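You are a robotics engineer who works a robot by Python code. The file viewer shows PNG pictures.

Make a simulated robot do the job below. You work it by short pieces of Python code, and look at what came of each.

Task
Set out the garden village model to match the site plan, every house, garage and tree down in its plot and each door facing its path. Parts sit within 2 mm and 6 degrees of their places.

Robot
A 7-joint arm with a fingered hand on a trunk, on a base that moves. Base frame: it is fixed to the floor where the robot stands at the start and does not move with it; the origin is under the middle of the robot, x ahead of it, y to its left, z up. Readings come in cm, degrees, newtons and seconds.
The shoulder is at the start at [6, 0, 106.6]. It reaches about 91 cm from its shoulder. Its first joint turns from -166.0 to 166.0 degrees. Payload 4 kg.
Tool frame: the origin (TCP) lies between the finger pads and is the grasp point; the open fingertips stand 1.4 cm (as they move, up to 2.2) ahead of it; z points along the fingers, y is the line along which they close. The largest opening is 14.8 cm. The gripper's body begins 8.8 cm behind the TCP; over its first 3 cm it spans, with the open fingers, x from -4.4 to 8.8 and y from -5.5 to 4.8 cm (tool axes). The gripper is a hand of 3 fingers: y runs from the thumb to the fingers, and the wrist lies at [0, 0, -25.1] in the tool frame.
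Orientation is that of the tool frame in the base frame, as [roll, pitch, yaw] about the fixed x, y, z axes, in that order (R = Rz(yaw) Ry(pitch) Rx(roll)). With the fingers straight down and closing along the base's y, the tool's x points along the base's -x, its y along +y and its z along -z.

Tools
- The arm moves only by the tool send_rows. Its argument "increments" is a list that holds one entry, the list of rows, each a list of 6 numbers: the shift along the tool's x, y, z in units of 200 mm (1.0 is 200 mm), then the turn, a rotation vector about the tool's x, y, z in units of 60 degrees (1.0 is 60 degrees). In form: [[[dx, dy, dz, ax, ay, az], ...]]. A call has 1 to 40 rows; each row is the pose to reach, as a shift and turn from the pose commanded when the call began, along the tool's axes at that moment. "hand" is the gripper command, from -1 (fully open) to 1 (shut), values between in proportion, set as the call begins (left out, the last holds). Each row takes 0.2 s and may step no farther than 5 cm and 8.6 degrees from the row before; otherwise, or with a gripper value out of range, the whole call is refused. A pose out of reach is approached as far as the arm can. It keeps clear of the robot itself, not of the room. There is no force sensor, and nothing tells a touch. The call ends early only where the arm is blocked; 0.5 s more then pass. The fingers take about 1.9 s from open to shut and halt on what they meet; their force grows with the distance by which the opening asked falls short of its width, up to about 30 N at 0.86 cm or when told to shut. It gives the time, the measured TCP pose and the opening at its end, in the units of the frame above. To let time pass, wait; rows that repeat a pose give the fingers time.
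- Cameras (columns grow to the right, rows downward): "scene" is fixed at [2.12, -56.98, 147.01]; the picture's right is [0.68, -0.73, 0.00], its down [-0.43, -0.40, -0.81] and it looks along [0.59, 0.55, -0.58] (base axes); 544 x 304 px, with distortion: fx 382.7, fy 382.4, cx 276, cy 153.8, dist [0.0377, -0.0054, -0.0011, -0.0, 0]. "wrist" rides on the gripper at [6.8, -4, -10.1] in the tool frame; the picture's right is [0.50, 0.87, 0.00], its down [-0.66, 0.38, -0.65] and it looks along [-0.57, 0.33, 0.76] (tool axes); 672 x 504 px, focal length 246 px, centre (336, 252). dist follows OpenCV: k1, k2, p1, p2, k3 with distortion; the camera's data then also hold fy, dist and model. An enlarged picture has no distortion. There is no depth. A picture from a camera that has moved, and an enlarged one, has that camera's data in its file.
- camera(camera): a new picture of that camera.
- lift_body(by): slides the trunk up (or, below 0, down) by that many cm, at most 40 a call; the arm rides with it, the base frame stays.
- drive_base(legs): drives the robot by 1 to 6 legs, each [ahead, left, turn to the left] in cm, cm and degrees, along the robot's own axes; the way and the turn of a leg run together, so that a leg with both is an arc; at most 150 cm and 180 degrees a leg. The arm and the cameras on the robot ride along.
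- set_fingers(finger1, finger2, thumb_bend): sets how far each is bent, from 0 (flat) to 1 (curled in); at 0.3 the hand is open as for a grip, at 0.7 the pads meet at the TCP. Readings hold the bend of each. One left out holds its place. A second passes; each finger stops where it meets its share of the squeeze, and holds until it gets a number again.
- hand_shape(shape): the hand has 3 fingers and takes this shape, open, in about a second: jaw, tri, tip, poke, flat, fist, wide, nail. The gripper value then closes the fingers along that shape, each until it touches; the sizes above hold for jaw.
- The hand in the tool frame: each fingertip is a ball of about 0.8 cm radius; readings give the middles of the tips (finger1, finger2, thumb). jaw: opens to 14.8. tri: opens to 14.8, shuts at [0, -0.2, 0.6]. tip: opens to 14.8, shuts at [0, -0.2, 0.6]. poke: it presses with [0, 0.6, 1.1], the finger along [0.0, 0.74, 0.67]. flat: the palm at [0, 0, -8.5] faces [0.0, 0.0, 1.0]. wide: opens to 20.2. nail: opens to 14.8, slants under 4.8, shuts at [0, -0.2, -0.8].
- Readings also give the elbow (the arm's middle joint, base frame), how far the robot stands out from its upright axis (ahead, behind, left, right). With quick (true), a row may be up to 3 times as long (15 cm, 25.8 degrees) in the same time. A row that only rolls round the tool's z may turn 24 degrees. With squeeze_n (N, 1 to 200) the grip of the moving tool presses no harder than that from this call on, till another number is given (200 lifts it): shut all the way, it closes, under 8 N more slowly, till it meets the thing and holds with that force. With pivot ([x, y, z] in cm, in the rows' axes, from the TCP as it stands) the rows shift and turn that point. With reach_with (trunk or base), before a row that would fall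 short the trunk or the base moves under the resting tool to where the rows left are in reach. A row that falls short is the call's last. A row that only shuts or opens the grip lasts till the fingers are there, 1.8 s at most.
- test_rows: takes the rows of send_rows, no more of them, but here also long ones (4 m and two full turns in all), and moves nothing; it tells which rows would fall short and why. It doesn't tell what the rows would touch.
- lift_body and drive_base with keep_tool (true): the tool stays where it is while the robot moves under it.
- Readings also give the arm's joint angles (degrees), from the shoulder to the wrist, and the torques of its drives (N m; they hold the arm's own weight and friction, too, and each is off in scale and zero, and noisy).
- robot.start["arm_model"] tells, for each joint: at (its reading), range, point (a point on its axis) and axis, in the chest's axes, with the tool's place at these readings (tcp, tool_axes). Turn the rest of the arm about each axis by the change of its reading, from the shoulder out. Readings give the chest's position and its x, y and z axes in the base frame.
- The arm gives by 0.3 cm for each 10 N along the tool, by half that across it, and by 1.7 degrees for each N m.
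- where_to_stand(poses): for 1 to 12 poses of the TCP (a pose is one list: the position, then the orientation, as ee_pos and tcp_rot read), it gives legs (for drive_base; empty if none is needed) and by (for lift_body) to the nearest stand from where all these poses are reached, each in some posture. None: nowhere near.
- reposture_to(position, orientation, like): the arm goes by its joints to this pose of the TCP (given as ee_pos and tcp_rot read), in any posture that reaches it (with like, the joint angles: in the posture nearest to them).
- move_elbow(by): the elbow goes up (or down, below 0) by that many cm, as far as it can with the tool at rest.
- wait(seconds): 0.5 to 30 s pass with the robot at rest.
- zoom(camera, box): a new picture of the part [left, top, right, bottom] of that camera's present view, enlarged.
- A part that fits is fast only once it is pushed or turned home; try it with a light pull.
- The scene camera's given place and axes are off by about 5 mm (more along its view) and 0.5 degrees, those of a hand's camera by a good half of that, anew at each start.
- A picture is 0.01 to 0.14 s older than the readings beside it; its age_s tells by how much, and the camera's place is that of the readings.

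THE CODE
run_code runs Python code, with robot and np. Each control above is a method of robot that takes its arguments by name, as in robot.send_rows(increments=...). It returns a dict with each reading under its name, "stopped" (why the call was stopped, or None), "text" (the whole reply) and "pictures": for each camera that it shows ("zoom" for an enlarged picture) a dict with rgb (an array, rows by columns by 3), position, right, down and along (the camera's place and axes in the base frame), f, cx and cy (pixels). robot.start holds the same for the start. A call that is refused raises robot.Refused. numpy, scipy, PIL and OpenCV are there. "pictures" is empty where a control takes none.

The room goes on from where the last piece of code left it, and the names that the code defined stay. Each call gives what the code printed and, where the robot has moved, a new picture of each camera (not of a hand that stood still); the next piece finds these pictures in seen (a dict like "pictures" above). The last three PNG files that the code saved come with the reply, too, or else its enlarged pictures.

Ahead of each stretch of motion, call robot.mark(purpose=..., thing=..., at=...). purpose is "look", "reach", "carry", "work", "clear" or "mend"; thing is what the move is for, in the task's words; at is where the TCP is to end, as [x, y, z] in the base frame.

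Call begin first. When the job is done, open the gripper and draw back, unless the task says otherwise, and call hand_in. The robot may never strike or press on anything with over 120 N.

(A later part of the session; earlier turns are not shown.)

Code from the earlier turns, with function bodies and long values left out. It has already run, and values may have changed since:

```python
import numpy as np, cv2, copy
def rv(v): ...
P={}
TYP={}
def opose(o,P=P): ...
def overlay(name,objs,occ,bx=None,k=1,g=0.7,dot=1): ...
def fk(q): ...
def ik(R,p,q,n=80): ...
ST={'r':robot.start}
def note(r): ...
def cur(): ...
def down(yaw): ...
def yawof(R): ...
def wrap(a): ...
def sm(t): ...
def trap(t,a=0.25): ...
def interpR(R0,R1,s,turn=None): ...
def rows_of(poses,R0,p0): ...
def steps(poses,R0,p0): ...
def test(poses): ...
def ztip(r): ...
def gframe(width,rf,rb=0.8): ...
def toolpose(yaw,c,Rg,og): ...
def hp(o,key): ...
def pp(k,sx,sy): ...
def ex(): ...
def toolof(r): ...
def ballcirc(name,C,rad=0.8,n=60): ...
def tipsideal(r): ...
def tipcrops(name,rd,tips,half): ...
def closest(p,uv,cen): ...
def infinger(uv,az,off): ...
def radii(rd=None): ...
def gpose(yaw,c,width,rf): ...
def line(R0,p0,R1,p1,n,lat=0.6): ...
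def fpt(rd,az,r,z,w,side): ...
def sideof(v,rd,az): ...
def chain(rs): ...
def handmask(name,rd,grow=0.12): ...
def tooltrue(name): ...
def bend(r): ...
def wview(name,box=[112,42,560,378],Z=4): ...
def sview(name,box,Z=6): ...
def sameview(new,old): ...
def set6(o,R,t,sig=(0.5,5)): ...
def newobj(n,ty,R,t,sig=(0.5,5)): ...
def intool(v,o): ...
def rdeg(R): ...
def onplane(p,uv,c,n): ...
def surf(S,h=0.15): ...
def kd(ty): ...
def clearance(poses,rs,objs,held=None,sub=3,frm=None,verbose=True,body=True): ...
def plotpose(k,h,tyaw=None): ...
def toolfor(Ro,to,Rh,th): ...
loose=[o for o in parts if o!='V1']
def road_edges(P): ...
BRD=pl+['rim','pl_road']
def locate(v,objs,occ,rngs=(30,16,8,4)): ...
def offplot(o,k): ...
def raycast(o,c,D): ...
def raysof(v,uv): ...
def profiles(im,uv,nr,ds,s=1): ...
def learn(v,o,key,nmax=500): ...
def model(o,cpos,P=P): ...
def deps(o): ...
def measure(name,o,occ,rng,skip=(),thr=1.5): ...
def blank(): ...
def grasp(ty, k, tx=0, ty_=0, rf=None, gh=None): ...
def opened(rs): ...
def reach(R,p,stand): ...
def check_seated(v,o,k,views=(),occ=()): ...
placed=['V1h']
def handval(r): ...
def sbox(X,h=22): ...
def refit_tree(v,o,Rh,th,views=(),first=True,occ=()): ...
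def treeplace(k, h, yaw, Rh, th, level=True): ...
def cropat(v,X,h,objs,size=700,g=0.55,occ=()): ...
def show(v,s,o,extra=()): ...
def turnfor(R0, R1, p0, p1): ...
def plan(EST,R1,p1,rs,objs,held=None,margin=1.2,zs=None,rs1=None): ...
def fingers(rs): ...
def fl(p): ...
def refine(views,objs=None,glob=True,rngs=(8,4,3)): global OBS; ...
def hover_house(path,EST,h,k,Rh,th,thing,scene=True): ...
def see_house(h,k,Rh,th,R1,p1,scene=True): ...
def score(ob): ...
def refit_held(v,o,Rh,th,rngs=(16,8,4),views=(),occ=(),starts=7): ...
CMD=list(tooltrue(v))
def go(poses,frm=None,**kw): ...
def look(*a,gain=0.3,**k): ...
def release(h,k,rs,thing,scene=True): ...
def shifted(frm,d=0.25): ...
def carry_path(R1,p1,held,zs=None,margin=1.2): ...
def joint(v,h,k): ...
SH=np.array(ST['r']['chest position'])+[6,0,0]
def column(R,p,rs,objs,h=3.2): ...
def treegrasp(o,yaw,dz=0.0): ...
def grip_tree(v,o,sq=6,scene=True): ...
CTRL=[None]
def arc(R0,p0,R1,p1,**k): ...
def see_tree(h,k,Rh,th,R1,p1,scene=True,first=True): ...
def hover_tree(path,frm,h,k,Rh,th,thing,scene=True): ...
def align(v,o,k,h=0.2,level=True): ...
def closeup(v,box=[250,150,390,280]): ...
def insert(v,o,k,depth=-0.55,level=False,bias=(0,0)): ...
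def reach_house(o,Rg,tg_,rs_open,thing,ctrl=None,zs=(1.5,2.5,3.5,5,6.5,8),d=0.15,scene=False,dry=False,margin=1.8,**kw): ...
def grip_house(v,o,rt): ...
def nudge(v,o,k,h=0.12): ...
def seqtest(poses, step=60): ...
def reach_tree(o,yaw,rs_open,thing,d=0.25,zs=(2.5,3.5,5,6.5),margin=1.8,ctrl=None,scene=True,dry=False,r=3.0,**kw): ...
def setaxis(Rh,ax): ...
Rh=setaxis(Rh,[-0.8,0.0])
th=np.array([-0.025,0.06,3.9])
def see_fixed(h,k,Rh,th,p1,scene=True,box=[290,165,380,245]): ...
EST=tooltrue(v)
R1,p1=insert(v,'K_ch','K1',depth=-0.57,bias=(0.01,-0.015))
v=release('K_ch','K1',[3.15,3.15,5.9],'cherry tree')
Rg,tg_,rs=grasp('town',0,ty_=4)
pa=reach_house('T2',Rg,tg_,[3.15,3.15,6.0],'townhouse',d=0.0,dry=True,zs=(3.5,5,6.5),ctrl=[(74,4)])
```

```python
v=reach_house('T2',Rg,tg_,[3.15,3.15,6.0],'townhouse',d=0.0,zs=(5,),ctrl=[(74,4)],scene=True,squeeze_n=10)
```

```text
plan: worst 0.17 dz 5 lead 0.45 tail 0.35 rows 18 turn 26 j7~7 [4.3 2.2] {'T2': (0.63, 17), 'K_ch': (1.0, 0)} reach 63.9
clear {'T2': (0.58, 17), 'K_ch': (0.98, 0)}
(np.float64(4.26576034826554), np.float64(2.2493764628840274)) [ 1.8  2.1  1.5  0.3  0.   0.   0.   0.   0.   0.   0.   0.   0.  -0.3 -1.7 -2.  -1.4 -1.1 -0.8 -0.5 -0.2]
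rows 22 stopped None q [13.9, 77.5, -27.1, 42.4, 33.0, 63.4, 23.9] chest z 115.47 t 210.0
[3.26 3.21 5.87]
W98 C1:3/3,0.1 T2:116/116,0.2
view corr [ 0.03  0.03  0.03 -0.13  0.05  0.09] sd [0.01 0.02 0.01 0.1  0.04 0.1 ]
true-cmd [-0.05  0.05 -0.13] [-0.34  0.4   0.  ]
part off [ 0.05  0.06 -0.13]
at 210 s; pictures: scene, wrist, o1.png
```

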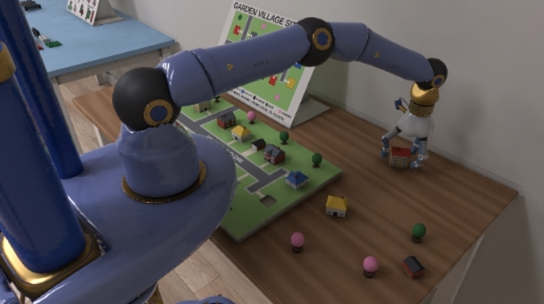

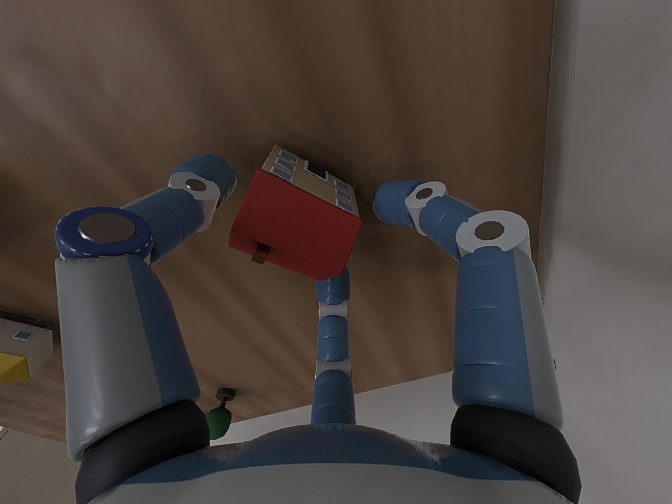

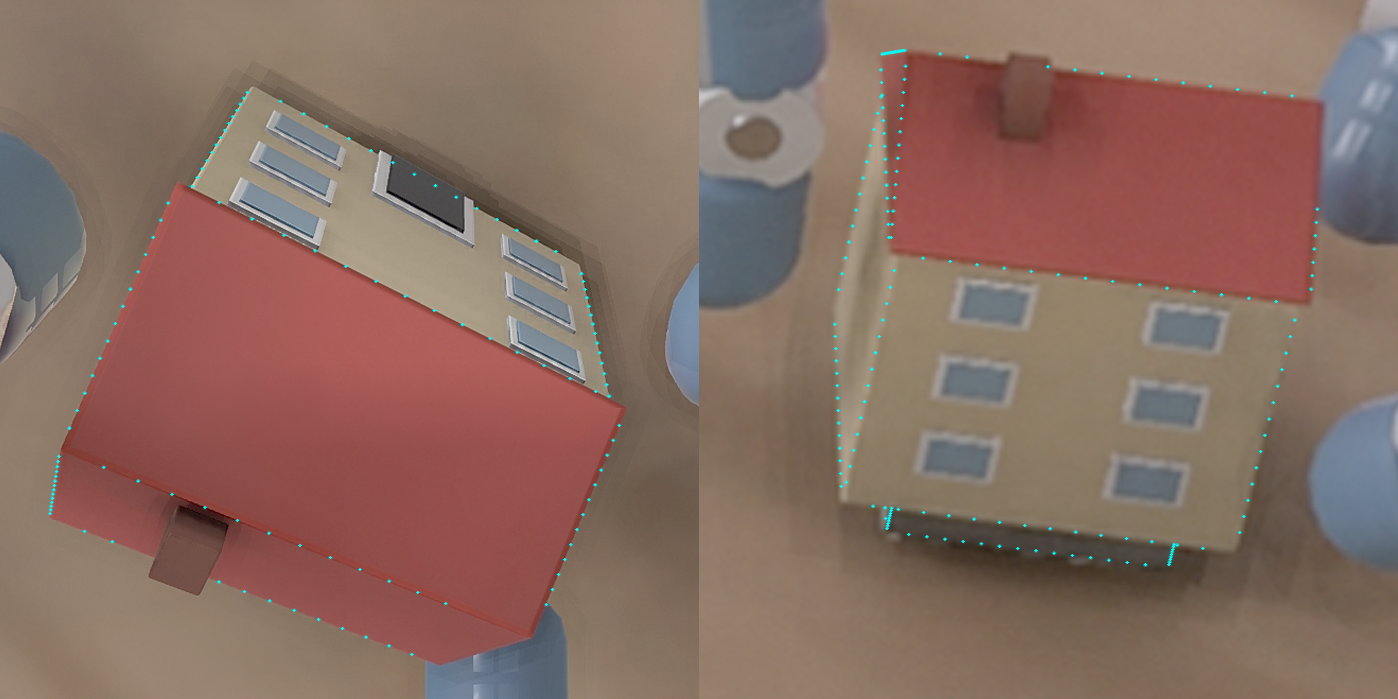

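```python
w,Rh,th=grip_house(v,'T2',4.8)
print(rdeg(Rh@Rg.T), th-tg_); print((np.array(ST['r']['fingertips'])-th)@Rh)
R1,p1=toolfor(*plotpose('Tnear',0.5),Rh,th); CTRL[0]=None; BACK=14.5
pm=p1+[BACK,0,6.8]; frm=tuple(CMD); print(p1,pm)
def arc(frm,R1,pm,n,lift=0.3):
    R0,p0=frm; out=[]
    for t in np.linspace(0,1,n+1)[1:]:
        s=float(sm((t-0.12)/0.88)) if t>0.12 else 0.0
        z=float(sm(min(1,t/0.5)))
        out.append((interpR(R0,R1,s),np.r_[p0[:2]+(pm-p0)[:2]*s,p0[2]+(pm-p0)[2]*z]))
    return out
path=arc(frm,R1,pm,16); print(steps(path,*frm)); 
for R,p in path: print(p,round(reach(R,p,SH),1))
clearance(path,radii(),loose+placed,held=('town',Rh,th),frm=frm)
clearance([(R1,pm-[x,0,0]) for x in np.linspace(0,BACK+1,8)],radii(),loose+placed,held=('town',Rh,th)); print(test(path))
print({k:ST['r'][k] for k in ST['r'] if k not in ('text','pictures')})
```

```text
fingers [2.22 2.08 4.91] [0.98 0.98 0.64] t 211.3
[1.92 1.46 4.99] [0.83 0.7  0.48]
starts [201, 201, 200, 152, 149, 102, 59]
W99 T2h:98/101,0.3 T2h~:433/500,0.2
in hand [-0.35 -2.13  3.54] axis [4.31 1.48] sd [0.   0.01 0.01 0.06 0.07 0.05]
[ 1.26 -0.35  3.04] [-0.14 -0.03 -0.2 ]
[[ 1.9  -3.02  2.93]
 [-0.9  -2.95  2.84]
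 [-0.01  2.94  3.  ]]
[51.07  2.04 85.99] [65.57  2.04 92.79]
(np.float64(3.897893681735393), np.float64(3.458859058881473))
[ 90.89 -24.67  84.22] 64.0
[ 90.89 -24.67  85.23] 64.0
[ 90.46 -24.22  86.67] 63.3
[ 89.39 -23.1   88.31] 61.7
[ 87.78 -21.4   89.96] 59.5
[ 85.74 -19.24  91.39] 56.7
[ 83.38 -16.75  92.41] 53.5
[ 80.8  -14.03  92.79] 50.2
[ 78.12 -11.2   92.79] 46.8
[75.44 -8.38 92.79] 43.5
[72.88 -5.67 92.79] 40.4
[70.54 -3.2  92.79] 37.8
[68.53 -1.08 92.79] 35.7
[66.96  0.58 92.79] 34.2
[65.93  1.66 92.79] 33.2
[65.57  2.04 92.79] 32.9
clear {'table*': (0.23, 0)}
clear {}
every row is in reach
fingertips at the last pose, as now bent (base frame): [[67.2, 0.8, 92.2], [64.4, 1.1, 92.1], [65.8, 6.8, 92.2]]
{'stopped': None, 'clock': 211.8, 'ee_pos': [90.89, -24.58, 83.69], 'tcp_rot': [-180.0, -3.4, 30.7], 'finger_gap': 4.75, 'shape': 'fingers', 'bend': [0.63, 0.66, 0.46], 'fingertips': [[1.6, 1.06, 0.83], [-1.19, 0.85, 0.7], [0.02, -4.99, 0.48]], 'joint angles': [13.8, 77.5, -27.1, 42.4, 33.0, 63.3, 23.9], 'joint torques': [0.3, -22.01, -1.81, -5.97, 0.16, 0.0, -0.07], 'elbow': [63.29, -9.84, 119.68], 'trunk travel left (down, up)': [-58.9, 0.1], 'robot x, y, heading': [25.0, -0.21, -0.4], 'stands out': [71.6, 31.9, 31.2, 30.5], 'chest position': [25.06, 0.0, 115.47], 'chest axes': [[1.0, -0.0034, -0.0002], [0.0034, 1.0, 0.0], [0.0002, 0.0, 1.0]]}
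at 212 s; pictures: scene, wrist, o1.png
```

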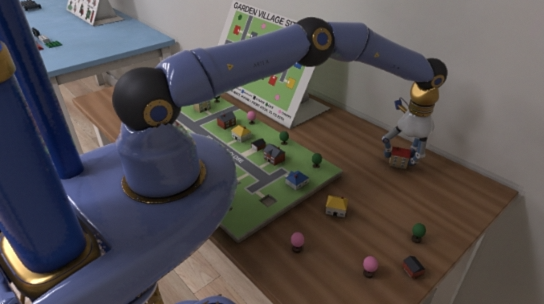

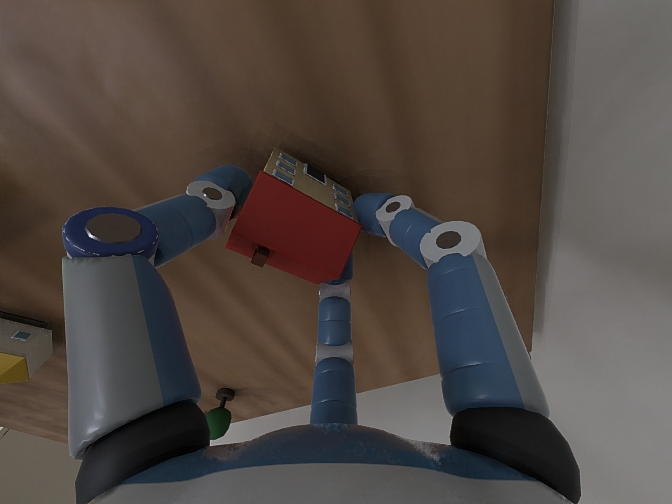

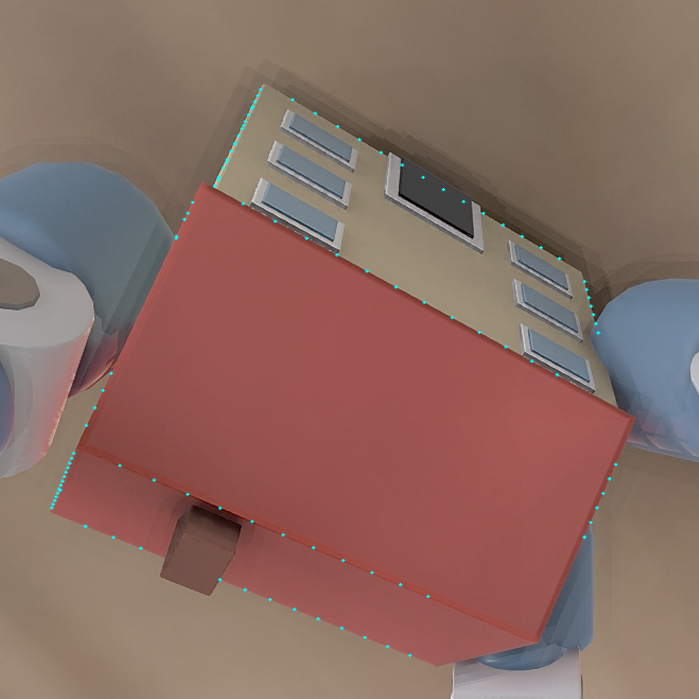

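```python
robot.mark(purpose='carry',thing='townhouse',at=fl(p1))
go(path,frm=frm); print(radii())
r=note(robot.drive_base(legs=[[-BACK,0,0]])); print(r['stopped'],r['robot x, y, heading'],r['ee_pos'],r['tcp_rot'],r['chest position'],radii())
CMD[0],CMD[1]=cur()
newobj('T2h','town',CMD[0]@Rh,CMD[0]@th+CMD[1])
v,s=look(scene=plotpose('Tnear',2)[1],occ=['T2h'],rngs=(40,24,12,6,4),gain=1)
Rh,th,oh=refit_held(v,'T2h',Rh,th); print(offplot('T2h','Tnear')); show(v,s,'T2h',BRD)
```

```text
rows 16 stopped None q [-42.3, 27.5, -42.3, 133.0, 38.7, 27.0, 60.8] chest z 115.46 t 215.4
[1.92 1.4  4.93]
None [10.61, -0.01, -0.0] [51.1, 2.18, 92.96] [178.8, -4.1, -1.7] [10.49, -0.07, 115.32] [1.92 1.4  4.93]
W100 pl_Cend:17/21,0.1 pl_GnearR:29/40,0.2 pl_Tnear:18/22,0.1 pl_O4:15/15,0.5 rim:34/35,0.1 pl_road:115/128,0.2 C1:164/176,0.2 G2:86/86,0.2 K_b:81/102,0.4
view corr [-0.11  0.08  0.06  0.03  0.06 -0.03] sd [0.01 0.   0.   0.01 0.03 0.01]
true-cmd [-0.04 -0.13 -0.01] [ 0.07 -0.08 -0.01]
starts [159, 158, 107, 69, 67, 61, 44]
W100 T2h:82/85,0.5 T2h~:334/500,0.3
in hand [-0.32 -2.01  3.58] axis [ 5.45 -0.71] sd [0.   0.01 0.01 0.06 0.09 0.06]
(array([ 0.02, -0.09,  7.43]), array([-1.88,  1.2 ,  1.03]))
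at 217 s; pictures: scene, wrist, o1.png
```

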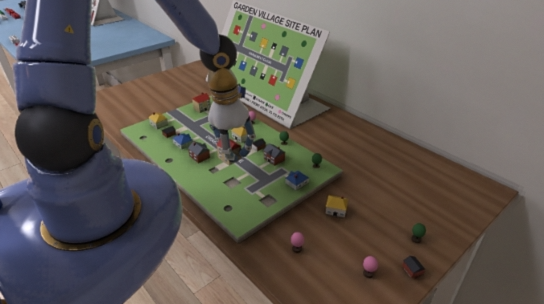

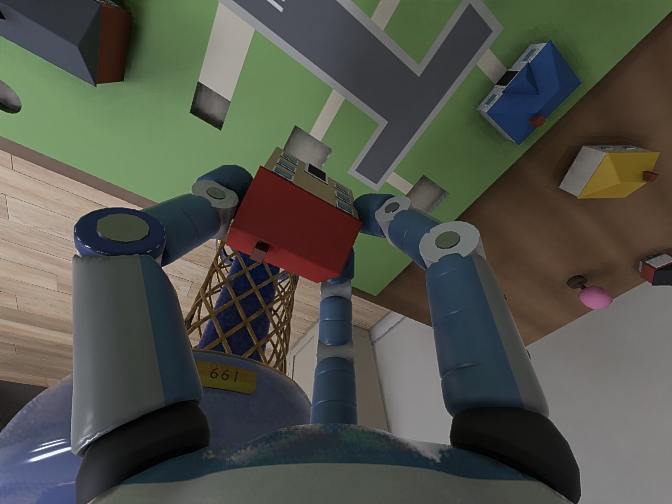

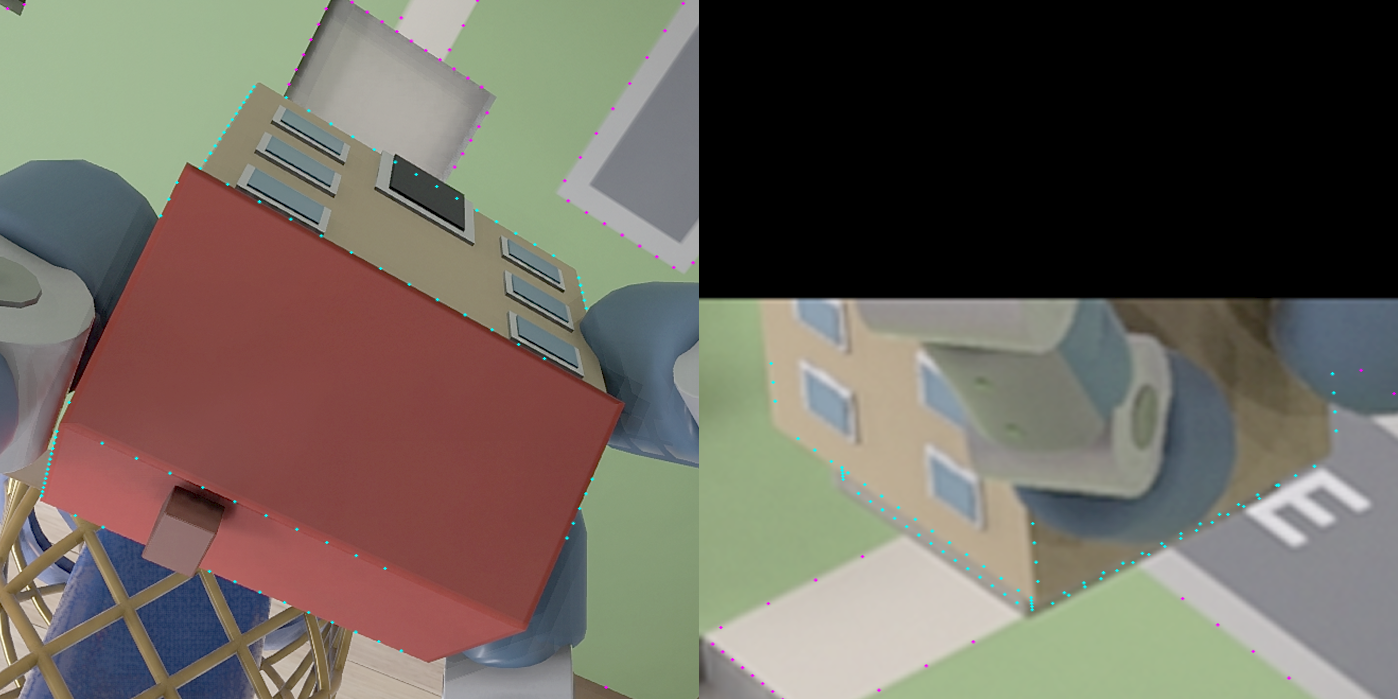

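```python
SH=np.array([16.5,0,115.35])
R1,p1=toolfor(*plotpose('Tnear',0.4),Rh,th); frm=tuple(CMD)
path=line(*frm,R1,p1,7); print(steps(path,*frm),[round(p[2],2) for _,p in path]); clearance(path,radii(),loose+placed,held=('town',Rh,th),frm=frm)
v,Rh,th=hover_house(path,frm,'T2h','Tnear',Rh,th,'townhouse',scene=True); joint(v,'T2h','Tnear')
```

```text
(np.float64(1.5103059859239576), np.float64(0.831165150185338)) [np.float64(92.56), np.float64(91.54), np.float64(90.16), np.float64(88.65), np.float64(87.26), np.float64(86.25), np.float64(85.86)]
clear {'board*': (0.4, 6)}
rows 7 stopped None q [-21.4, 35.5, -19.7, 133.6, 58.0, 13.2, 41.5] chest z 115.32 t 219.0
[1.74 1.4  4.96]
W101 pl_GnearR:29/40,0.5 rim:18/18,0.1 pl_road:73/86,0.2 C1:23/23,0.3 K_b:24/26,0.3
view corr [-0.02 -0.01 -0.03  0.03  0.09 -0.02] sd [0.01 0.01 0.   0.01 0.04 0.01]
true-cmd [ 0.19  0.01 -0.08] [-0.04  0.13  0.14]
tool err [ 0.19  0.01 -0.08] [-0.04  0.13  0.14]
starts [163, 163, 163, 163, 163, 163, 163]
W101 T2h:85/85,0.4 T2h~:352/500,0.3
in hand [-0.31 -2.01  3.58] axis [ 5.49 -0.67] sd [0.   0.01 0.01 0.06 0.08 0.06]
off (array([0.18, 0.03, 0.32]), array([-0.01,  0.17,  0.18]))
S101 T2h:75/97,0.8
W101 T2h:85/85,0.4 T2h~:349/500,0.3
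S101 T2h:77/97,0.8
joint off (array([0.18, 0.03, 0.32]), array([-0.04,  0.16,  0.19]))
at 219 s; pictures: scene, wrist, o1.png
```

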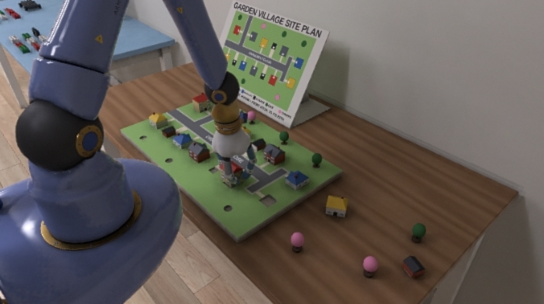

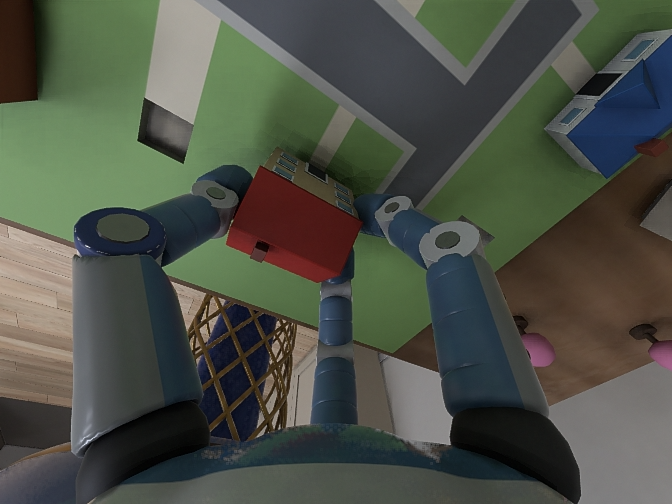

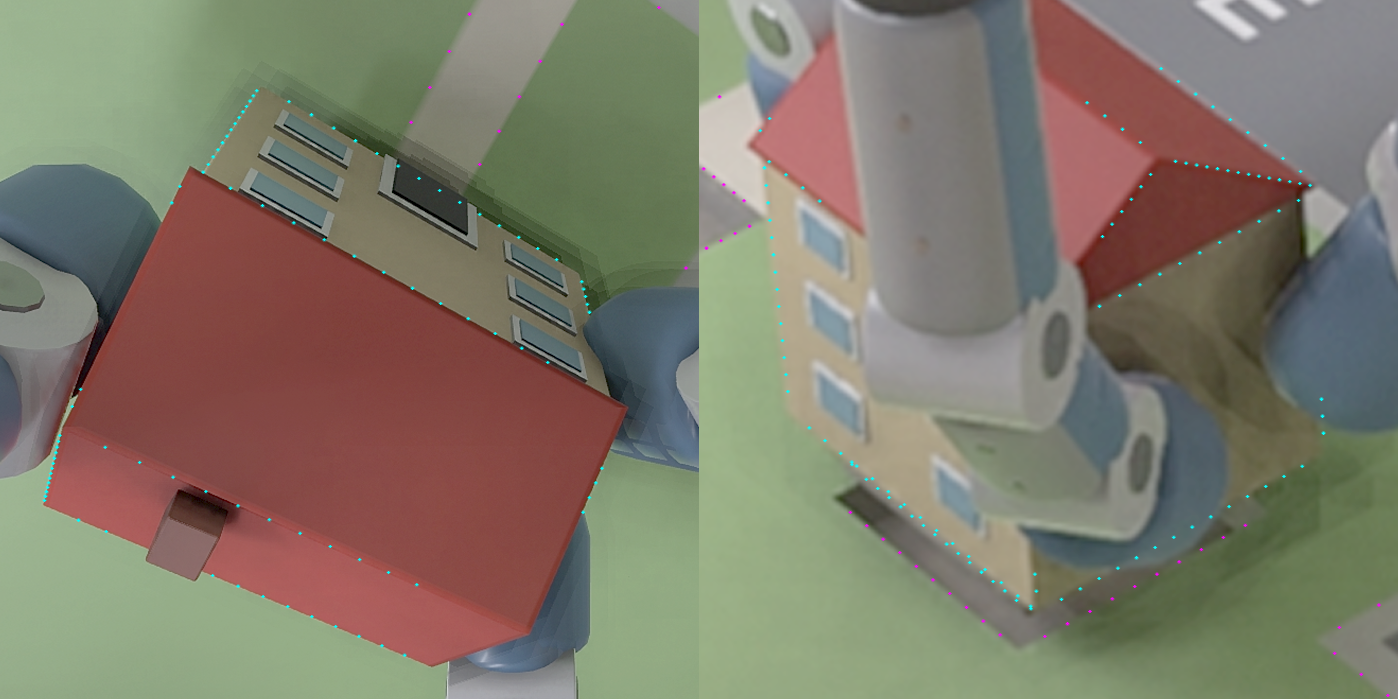

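```python
def nudge(v,o,k,h=0.14,g=0.8):
    EST=tooltrue(v); Rh,th=intool(v,o); Rp,tp=plotpose(k,h); R1=EST[0]; pt=tp-R1@th; p1=EST[1]+(pt-EST[1])*[g,g,1]
    go([(R1,EST[1]+(p1-EST[1])*[0.8,0.8,0.4]),(R1,p1)],frm=EST); return R1,p1
R1,p1=nudge(v,'T2h','Tnear',0.14)
v,Rh,th=see_house('T2h','Tnear',Rh,th,R1,p1,scene=True)
```

```text
rows 2 stopped None q [-20.6, 35.3, -18.8, 134.2, 58.6, 12.4, 40.7] chest z 115.32 t 219.6
W102 pl_GnearR:29/40,0.6 pl_K3:5/7,0.2 rim:18/18,0.1 pl_road:73/82,0.2 C1:19/19,0.3 K_a:1/1,0.4 K_b:25/28,0.3
view corr [-0.02  0.04 -0.14 -0.05 -0.01  0.12] sd [0.01 0.01 0.   0.01 0.04 0.01]
true-cmd [-0.    0.03  0.05] [-0.03  0.03  0.15]
tool err [-0.13  0.02  0.1 ] [-0.   -0.05  0.05]
starts [162, 162, 162, 162, 162, 162, 162]
W102 T2h:83/85,0.4 T2h~:348/500,0.3
in hand [-0.31 -2.01  3.58] axis [ 5.49 -0.68] sd [0.   0.01 0.01 0.06 0.08 0.06]
off (array([-0.1 ,  0.02,  0.24]), array([-0.02,  0.11,  0.24]))
S102 T2h:80/94,0.5
at 220 s; pictures: scene, wrist, o1.png
```

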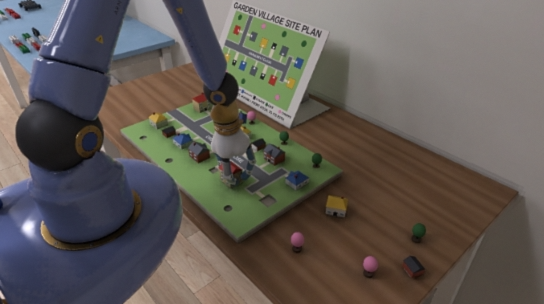

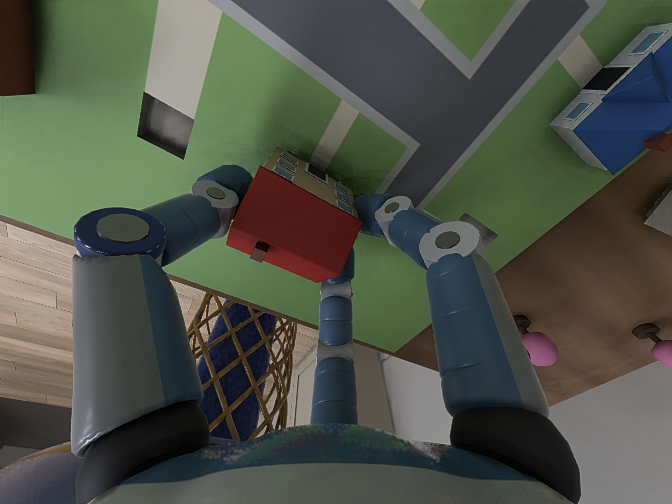

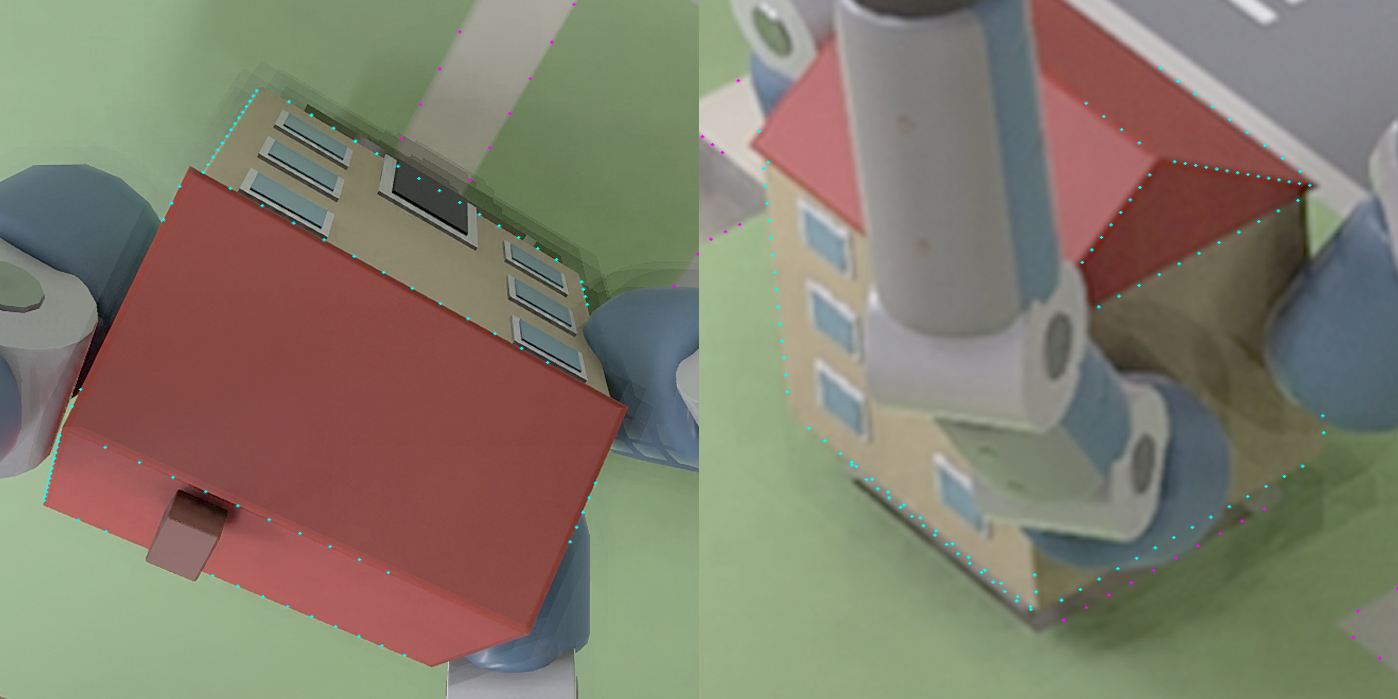

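```python
R1,p1=nudge(v,'T2h','Tnear',0.04,g=0.5)
v,Rh,th=see_house('T2h','Tnear',Rh,th,R1,p1,scene=True)
```

```text
rows 2 stopped None q [-20.2, 35.6, -18.4, 133.9, 58.8, 12.3, 40.4] chest z 115.32 t 220.2
W103 pl_GnearR:29/40,0.7 pl_K3:4/4,0.5 rim:15/15,0.2 pl_road:74/83,0.2 C1:18/18,0.3 K_b:22/23,0.3
view corr [0.02 0.02 0.05 0.09 0.09 0.  ] sd [0.01 0.01 0.   0.02 0.04 0.01]
true-cmd [ 0.03 -0.02  0.07] [-0.    0.05  0.09]
tool err [ 0.04 -0.04  0.03] [ 0.02  0.02 -0.02]
starts [162, 162, 162, 162, 162, 162, 162]
W103 T2h:83/84,0.4 T2h~:354/500,0.3
in hand [-0.31 -2.02  3.58] axis [ 5.49 -0.66] sd [0.   0.01 0.01 0.06 0.08 0.06]
off (array([-0.01, -0.02,  0.08]), array([0.02, 0.13, 0.2 ]))
S103 T2h:83/97,0.7
at 220 s; pictures: scene, wrist, o1.png
```

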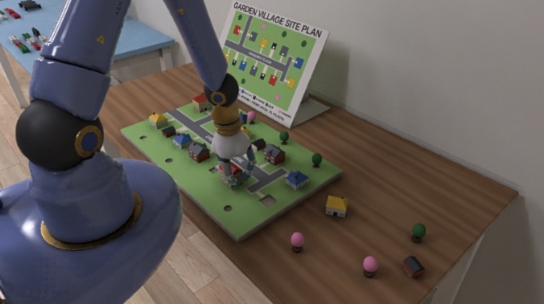

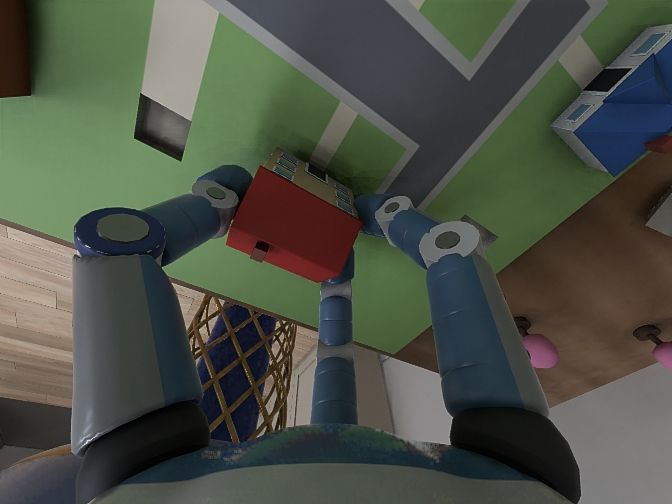

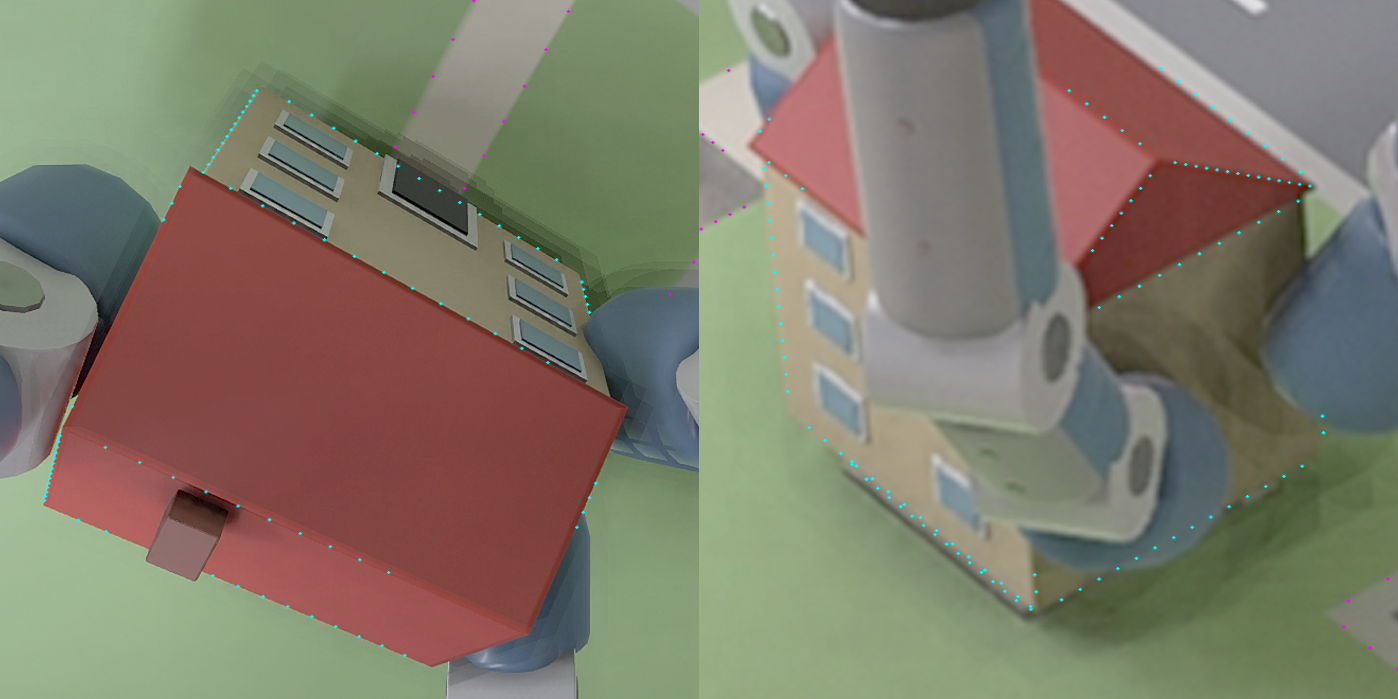

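```python
R1,p1=insert(v,'T2h','Tnear',depth=-0.55,bias=(-0.02,0))
v,Rh,th=see_house('T2h','Tnear',Rh,th,R1,p1,scene=True)
for k in (0,90,180,270):
  for rf in (1.45,1.15):
    Rg,tg_,rs=grasp('garage',k,rf=rf); A=toolfor(*opose('G2'),Rg,tg_); B=toolfor(*plotpose('GnearR',-0.55),Rg,tg_)
    ro=[2.7,2.7,rs[2]+0.9]
    print(k,rs,rdeg(A[0]@down(0).T).round(0),rdeg(B[0]@down(0).T).round(0),column(*A,[3,3,5.9],loose+placed),round(reach(*A,SH),1),'|',column(*B,rs,placed+['T2h'],h=6),column(*B,ro,placed+['T2h'],h=6))
```

```text
rows 4 stopped None q [-17.8, 36.4, -15.7, 133.9, 60.5, 10.5, 38.6] chest z 115.32 t 221.5
W104 pl_GnearR:28/40,0.6 pl_K3:5/5,0.5 rim:17/17,0.2 pl_road:71/78,0.2 C1:9/9,0.4 K_b:4/4,0.1
view corr [-0.09  0.12  0.08 -0.01  0.04 -0.02] sd [0.01 0.01 0.   0.03 0.04 0.01]
true-cmd [-0.05 -0.04  0.  ] [-0.   -0.01 -0.02]
tool err [-0.07 -0.03 -0.05] [-0.   -0.05 -0.08]
starts [162, 162, 161, 161, 161, 161, 123]
W104 T2h:83/86,0.4 T2h~:339/500,0.3
in hand [-0.25 -2.1   3.54] axis [ 4.95 -0.83] sd [0.   0.01 0.01 0.06 0.09 0.06]
off (array([-0.03,  0.05, -0.55]), array([-0.13, -0.46,  0.34]))
S104 T2h:81/84,0.1
0 [1.45 1.45 3.37] [ 0.  0. 63.] [ 0.  0. -5.] {'G2': 0.8, 'O_a': 1.4} 62.0 | {'V1h': 0.42, 'board': 0.45, 'T2h': 0.84} {'V1h': 0.0, 'board': 0.5, 'T2h': 0.94}
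0 [1.15 1.15 3.52] [ 0.  0. 63.] [ 0.  0. -5.] {'G2': 0.92, 'O_a': 1.31} 62.2 | {'board': 0.44, 'V1h': 0.49, 'T2h': 0.72} {'V1h': 0.07, 'board': 0.5, 'T2h': 0.82}
90 [1.45 1.45 3.77] [  0.   0. 153.] [ 0.  0. 85.] {'G2': 0.93, 'O_a': 1.33} 60.3 | {'board': 0.45, 'T2h': 0.79, 'V1h': 1.35} {'board': 0.5, 'T2h': 0.58, 'V1h': 1.0}
90 [1.15 1.15 3.92] [  0.   0. 153.] [ 0.  0. 85.] {'G2': 1.04, 'O_a': 1.22} 60.3 | {'board': 0.44, 'T2h': 0.92, 'V1h': 1.5} {'board': 0.5, 'T2h': 0.7, 'V1h': 1.09}
180 [1.45 1.45 3.37] [  -0.   -0. -117.] [  0.   0. 175.] {'G2': 0.87} 59.5 | {'T2h': -0.16, 'board': 0.45, 'V1h': 1.27} {'T2h': -0.52, 'board': 0.5, 'V1h': 1.19}
180 [1.15 1.15 3.52] [  -0.   -0. -117.] [  0.   0. 175.] {'G2': 0.99} 59.4 | {'T2h': -0.08, 'board': 0.44, 'V1h': 1.19} {'T2h': -0.44, 'board': 0.5, 'V1h': 1.06}
270 [1.45 1.45 3.77] [  0.   0. -27.] [ -0.  -0. -95.] {'G2': 0.99} 61.3 | {'board': 0.45, 'T2h': 1.34} {'board': 0.5, 'T2h': 1.31, 'V1h': 1.52}
270 [1.15 1.15 3.92] [  0.   0. -27.] [ -0.  -0. -95.] {'G2': 1.1} 61.3 | {'board': 0.44, 'T2h': 1.49} {'board': 0.5, 'T2h': 1.45}
at 221 s; pictures: scene, wrist, o1.png
```

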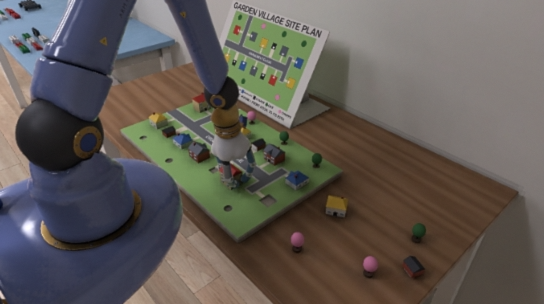

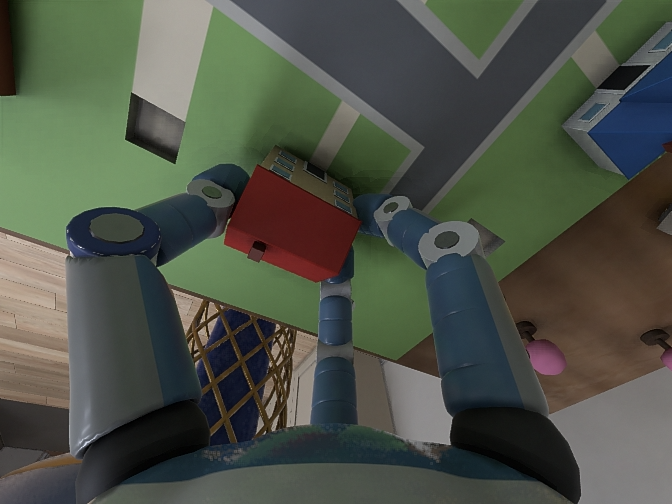

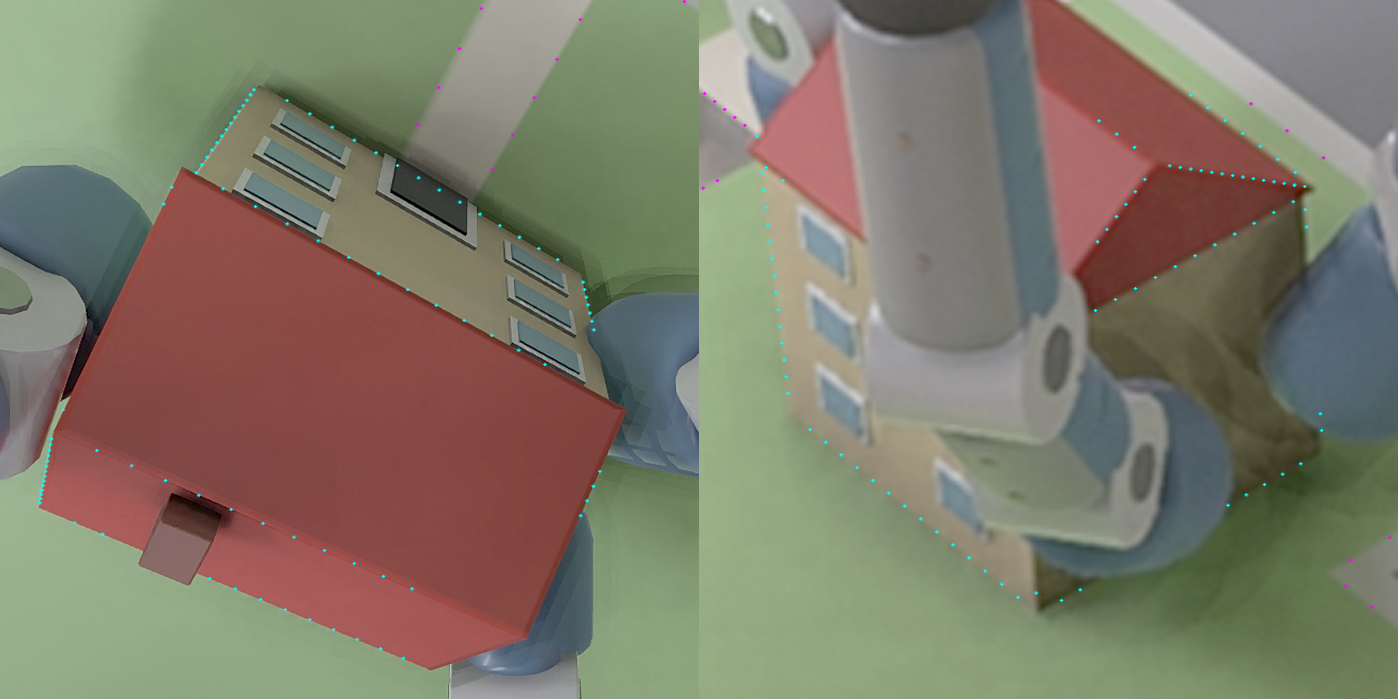

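```python
v=release('T2h','Tnear',[3.2,3.2,6.0],'townhouse'); print(radii())
for d in (0,0.1,0.2,0.3): print(d,column(*shifted(tuple(CMD),d),radii(),placed,h=5),column(*shifted(tuple(CMD),d),[3.2,3.2,6.05],placed,h=5))
Rg,tg_,rs=grasp('garage',270,rf=1.15); A=toolfor(*opose('G2'),Rg,tg_); B=toolfor(*plotpose('GnearR',-0.55),Rg,tg_)
print(robot.test_rows(increments=[rows_of(seqtest([A,(B[0],B[1]+[0,0,7]),B]),*cur())])['text'])
pa=reach_house('G2',Rg,tg_,[3.2,3.2,6.05],'garage',d=0.2,dry=True,zs=(3.5,5,6.5)); print(test(pa))
for R,p in pa: print(p,round(reach(R,p,SH),1))
print(P['d_garage'])
```

```text
fingers [2.81 2.46 6.3 ] [0.6  0.44 0.71] t 222.8
W105 pl_GnearR:27/37,0.6 pl_K3:7/8,0.4 rim:15/15,0.1 pl_road:70/77,0.3 C1:8/8,0.5 K_b:3/3,0.3
view corr [-0.09  0.12  0.07 -0.01  0.04 -0.02] sd [0.01 0.01 0.   0.03 0.04 0.01]
true-cmd [-0.06  0.01 -0.03] [0.03 0.02 0.07]
starts [192, 191, 191, 190]
W105 T2h:108/112,0.4 T2h~:360/500,0.4
in hand [-0.22 -2.07  3.54] axis [ 5.25 -0.52] sd [0.   0.01 0.01 0.06 0.07 0.06]
SEATED? Tnear (array([-0.04,  0.06, -0.57]), array([ 0.2 , -0.12, -0.02]))
[2.81 2.46 6.3 ]
0 {'T2h': 0.16, 'board': 1.37} {'T2h': 0.62, 'board': 1.33}
0.1 {'T2h': 0.26, 'board': 1.37} {'T2h': 0.52, 'board': 1.33}
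0.2 {'T2h': 0.36, 'board': 1.37} {'T2h': 0.42, 'board': 1.33}
0.3 {'T2h': 0.45, 'board': 1.37} {'T2h': 0.32, 'board': 1.33}
every row is in reach
fingertips at the last pose, as now bent (base frame): [[47.9, 9.6, 83.3], [48.5, 14.0, 83.4], [55.8, 11.3, 83.3]]
Traceback (most recent call last):
  File "code154", line 5, in <module>
    pa=reach_house('G2',Rg,tg_,[3.2,3.2,6.05],'garage',d=0.2,dry=True,zs=(3.5,5,6.5)); print(test(pa))
  File "code87", line 4, in reach_house
    CTRL[0]=ctrl; pa=plan(shifted(frm,d),R1,p1+[0,0,top],rs_open,loose+placed,zs=zs,margin=margin); CTRL[0]=None
                     ~~~~^^^^^^^^^^^^^^^^^^^^^^^^^^^^^^^^^^^^^^^^^^^^^^^^^^^^^^^^^^^^^^^^^^^^^^^^^
TypeError: arc() got an unexpected keyword argument 'zc'
at 223 s; pictures: scene, wrist, o1.png
```

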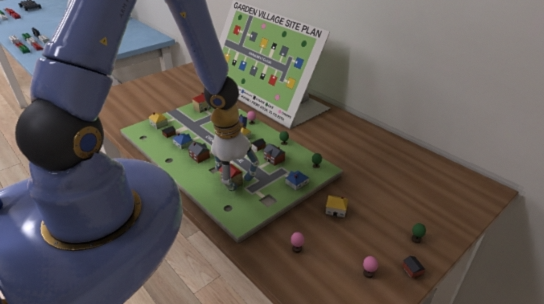

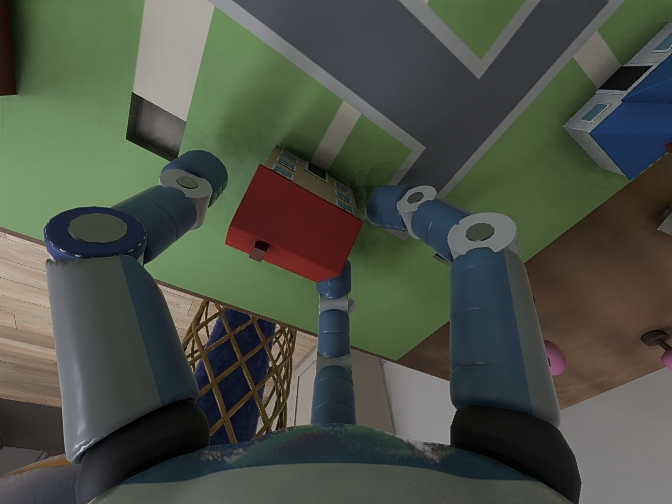

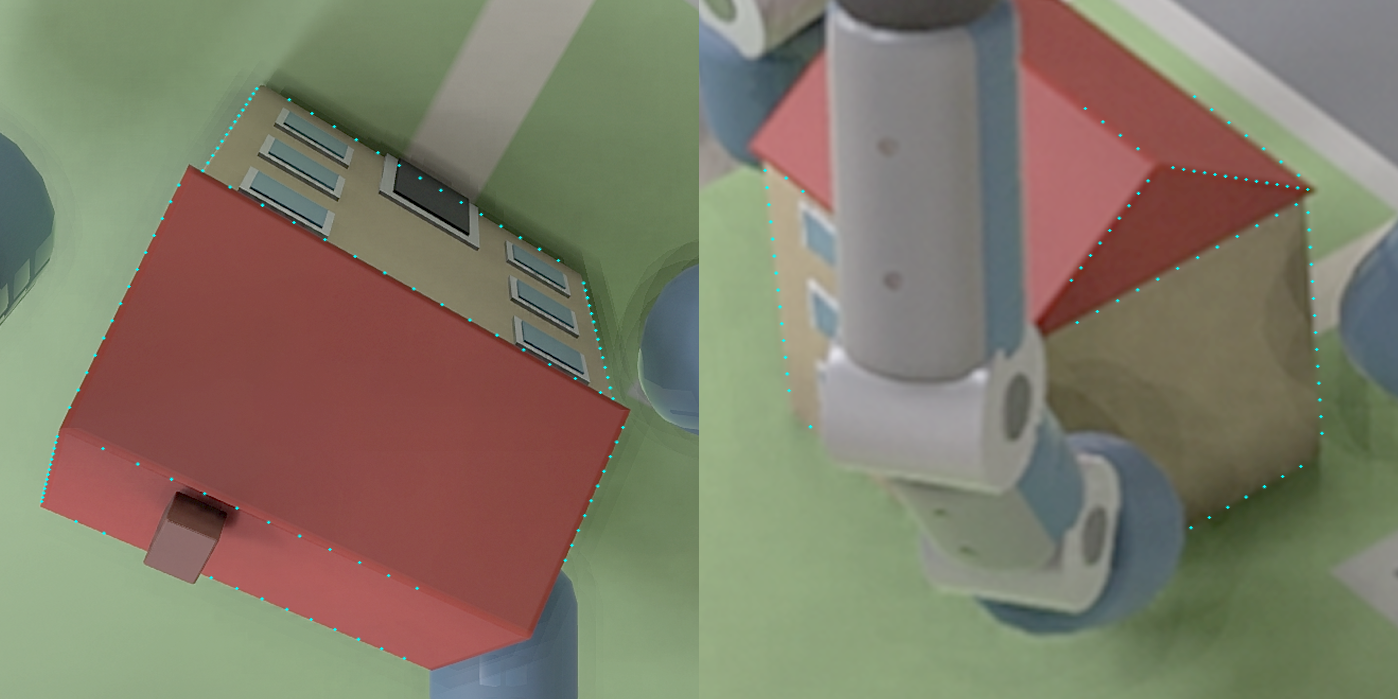

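```python
import linecache,dis,gc,types
hits=[k for k,e in linecache.cache.items() if len(e)==4 and any('def arc(' in l for l in e[2])]; print(hits)
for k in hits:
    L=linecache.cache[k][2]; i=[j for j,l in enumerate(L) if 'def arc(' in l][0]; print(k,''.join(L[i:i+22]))
print([ (o.__code__.co_filename) for o in gc.get_objects() if isinstance(o,types.FunctionType) and o.__name__=='arc'])
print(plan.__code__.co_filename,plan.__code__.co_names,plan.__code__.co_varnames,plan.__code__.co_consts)
```

```text
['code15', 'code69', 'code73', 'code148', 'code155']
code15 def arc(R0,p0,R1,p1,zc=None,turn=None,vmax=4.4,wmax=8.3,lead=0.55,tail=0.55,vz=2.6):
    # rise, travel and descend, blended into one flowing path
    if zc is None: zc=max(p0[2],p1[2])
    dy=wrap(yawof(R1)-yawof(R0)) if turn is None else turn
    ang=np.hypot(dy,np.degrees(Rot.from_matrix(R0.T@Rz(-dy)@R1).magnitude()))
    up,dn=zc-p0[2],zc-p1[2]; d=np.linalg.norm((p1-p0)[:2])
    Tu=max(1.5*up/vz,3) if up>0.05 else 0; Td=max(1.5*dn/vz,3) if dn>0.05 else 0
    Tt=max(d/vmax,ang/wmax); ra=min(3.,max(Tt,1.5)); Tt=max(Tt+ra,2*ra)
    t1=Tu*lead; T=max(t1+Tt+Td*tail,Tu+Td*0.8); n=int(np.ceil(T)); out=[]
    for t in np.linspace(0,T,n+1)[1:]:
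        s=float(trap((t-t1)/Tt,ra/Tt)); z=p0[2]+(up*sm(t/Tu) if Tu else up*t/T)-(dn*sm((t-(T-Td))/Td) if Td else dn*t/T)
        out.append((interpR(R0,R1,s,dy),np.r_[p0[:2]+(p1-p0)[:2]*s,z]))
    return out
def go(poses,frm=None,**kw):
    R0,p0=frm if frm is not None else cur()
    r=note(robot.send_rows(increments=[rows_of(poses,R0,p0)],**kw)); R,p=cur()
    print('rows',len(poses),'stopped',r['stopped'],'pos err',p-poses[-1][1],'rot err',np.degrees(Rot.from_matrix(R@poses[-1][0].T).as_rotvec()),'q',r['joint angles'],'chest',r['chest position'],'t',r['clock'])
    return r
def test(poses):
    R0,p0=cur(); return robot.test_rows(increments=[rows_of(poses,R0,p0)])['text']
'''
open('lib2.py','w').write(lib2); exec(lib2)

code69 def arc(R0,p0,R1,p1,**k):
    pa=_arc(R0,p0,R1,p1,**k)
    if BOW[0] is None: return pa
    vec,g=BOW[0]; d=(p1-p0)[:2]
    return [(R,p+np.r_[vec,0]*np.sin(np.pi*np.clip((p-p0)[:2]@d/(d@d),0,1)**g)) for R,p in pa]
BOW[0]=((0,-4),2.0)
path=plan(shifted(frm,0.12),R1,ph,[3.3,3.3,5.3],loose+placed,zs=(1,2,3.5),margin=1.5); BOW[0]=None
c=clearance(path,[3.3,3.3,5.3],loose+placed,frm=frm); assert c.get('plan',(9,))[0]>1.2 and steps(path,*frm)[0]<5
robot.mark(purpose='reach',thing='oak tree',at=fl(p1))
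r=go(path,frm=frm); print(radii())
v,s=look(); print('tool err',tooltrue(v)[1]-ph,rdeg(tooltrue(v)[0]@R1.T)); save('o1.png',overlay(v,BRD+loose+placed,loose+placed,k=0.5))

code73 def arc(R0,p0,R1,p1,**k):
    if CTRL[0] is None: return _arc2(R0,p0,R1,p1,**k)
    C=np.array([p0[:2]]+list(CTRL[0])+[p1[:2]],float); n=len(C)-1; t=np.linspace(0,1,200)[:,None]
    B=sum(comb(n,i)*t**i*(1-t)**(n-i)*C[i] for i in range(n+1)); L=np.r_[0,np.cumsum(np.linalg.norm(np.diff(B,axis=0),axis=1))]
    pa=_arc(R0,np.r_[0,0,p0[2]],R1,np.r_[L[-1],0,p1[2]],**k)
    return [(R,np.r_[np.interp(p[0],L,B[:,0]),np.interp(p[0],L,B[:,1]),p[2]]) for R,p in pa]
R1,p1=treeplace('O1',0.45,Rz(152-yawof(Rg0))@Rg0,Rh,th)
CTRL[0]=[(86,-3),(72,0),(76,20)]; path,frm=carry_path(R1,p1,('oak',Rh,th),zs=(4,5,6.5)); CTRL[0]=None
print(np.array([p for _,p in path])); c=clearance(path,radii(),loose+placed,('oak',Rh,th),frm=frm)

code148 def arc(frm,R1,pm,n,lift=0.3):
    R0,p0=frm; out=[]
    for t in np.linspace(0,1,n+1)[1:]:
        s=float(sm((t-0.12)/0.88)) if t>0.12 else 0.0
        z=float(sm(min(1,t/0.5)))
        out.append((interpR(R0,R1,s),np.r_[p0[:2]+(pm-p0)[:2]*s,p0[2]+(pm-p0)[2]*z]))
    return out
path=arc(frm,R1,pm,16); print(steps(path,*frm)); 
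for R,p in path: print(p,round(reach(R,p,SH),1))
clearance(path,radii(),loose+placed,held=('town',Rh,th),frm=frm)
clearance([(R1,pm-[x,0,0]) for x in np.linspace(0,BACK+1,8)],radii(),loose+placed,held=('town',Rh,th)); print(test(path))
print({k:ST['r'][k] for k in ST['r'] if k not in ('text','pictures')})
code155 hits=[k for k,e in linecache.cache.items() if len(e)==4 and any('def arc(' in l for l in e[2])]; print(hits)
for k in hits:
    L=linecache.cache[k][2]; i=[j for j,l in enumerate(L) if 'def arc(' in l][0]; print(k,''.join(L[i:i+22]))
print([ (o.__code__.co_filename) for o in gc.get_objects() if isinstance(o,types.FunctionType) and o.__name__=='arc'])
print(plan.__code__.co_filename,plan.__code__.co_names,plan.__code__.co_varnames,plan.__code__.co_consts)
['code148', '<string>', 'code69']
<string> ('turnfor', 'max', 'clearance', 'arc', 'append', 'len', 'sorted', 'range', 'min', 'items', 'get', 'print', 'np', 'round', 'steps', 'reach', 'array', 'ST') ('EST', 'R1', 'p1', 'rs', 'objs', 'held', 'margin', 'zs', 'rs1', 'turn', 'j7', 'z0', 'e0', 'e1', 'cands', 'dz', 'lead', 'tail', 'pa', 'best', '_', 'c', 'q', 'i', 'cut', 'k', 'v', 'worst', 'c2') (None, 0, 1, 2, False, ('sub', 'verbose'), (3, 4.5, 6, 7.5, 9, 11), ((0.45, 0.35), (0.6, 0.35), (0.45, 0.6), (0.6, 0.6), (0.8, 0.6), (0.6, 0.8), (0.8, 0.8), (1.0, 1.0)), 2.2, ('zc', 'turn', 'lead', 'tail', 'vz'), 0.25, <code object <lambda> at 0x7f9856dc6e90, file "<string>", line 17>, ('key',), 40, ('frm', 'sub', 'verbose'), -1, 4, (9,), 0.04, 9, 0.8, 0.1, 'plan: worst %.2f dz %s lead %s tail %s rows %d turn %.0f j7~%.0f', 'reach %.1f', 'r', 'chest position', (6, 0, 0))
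at 223 s; pictures: none, as the robot has not moved
```

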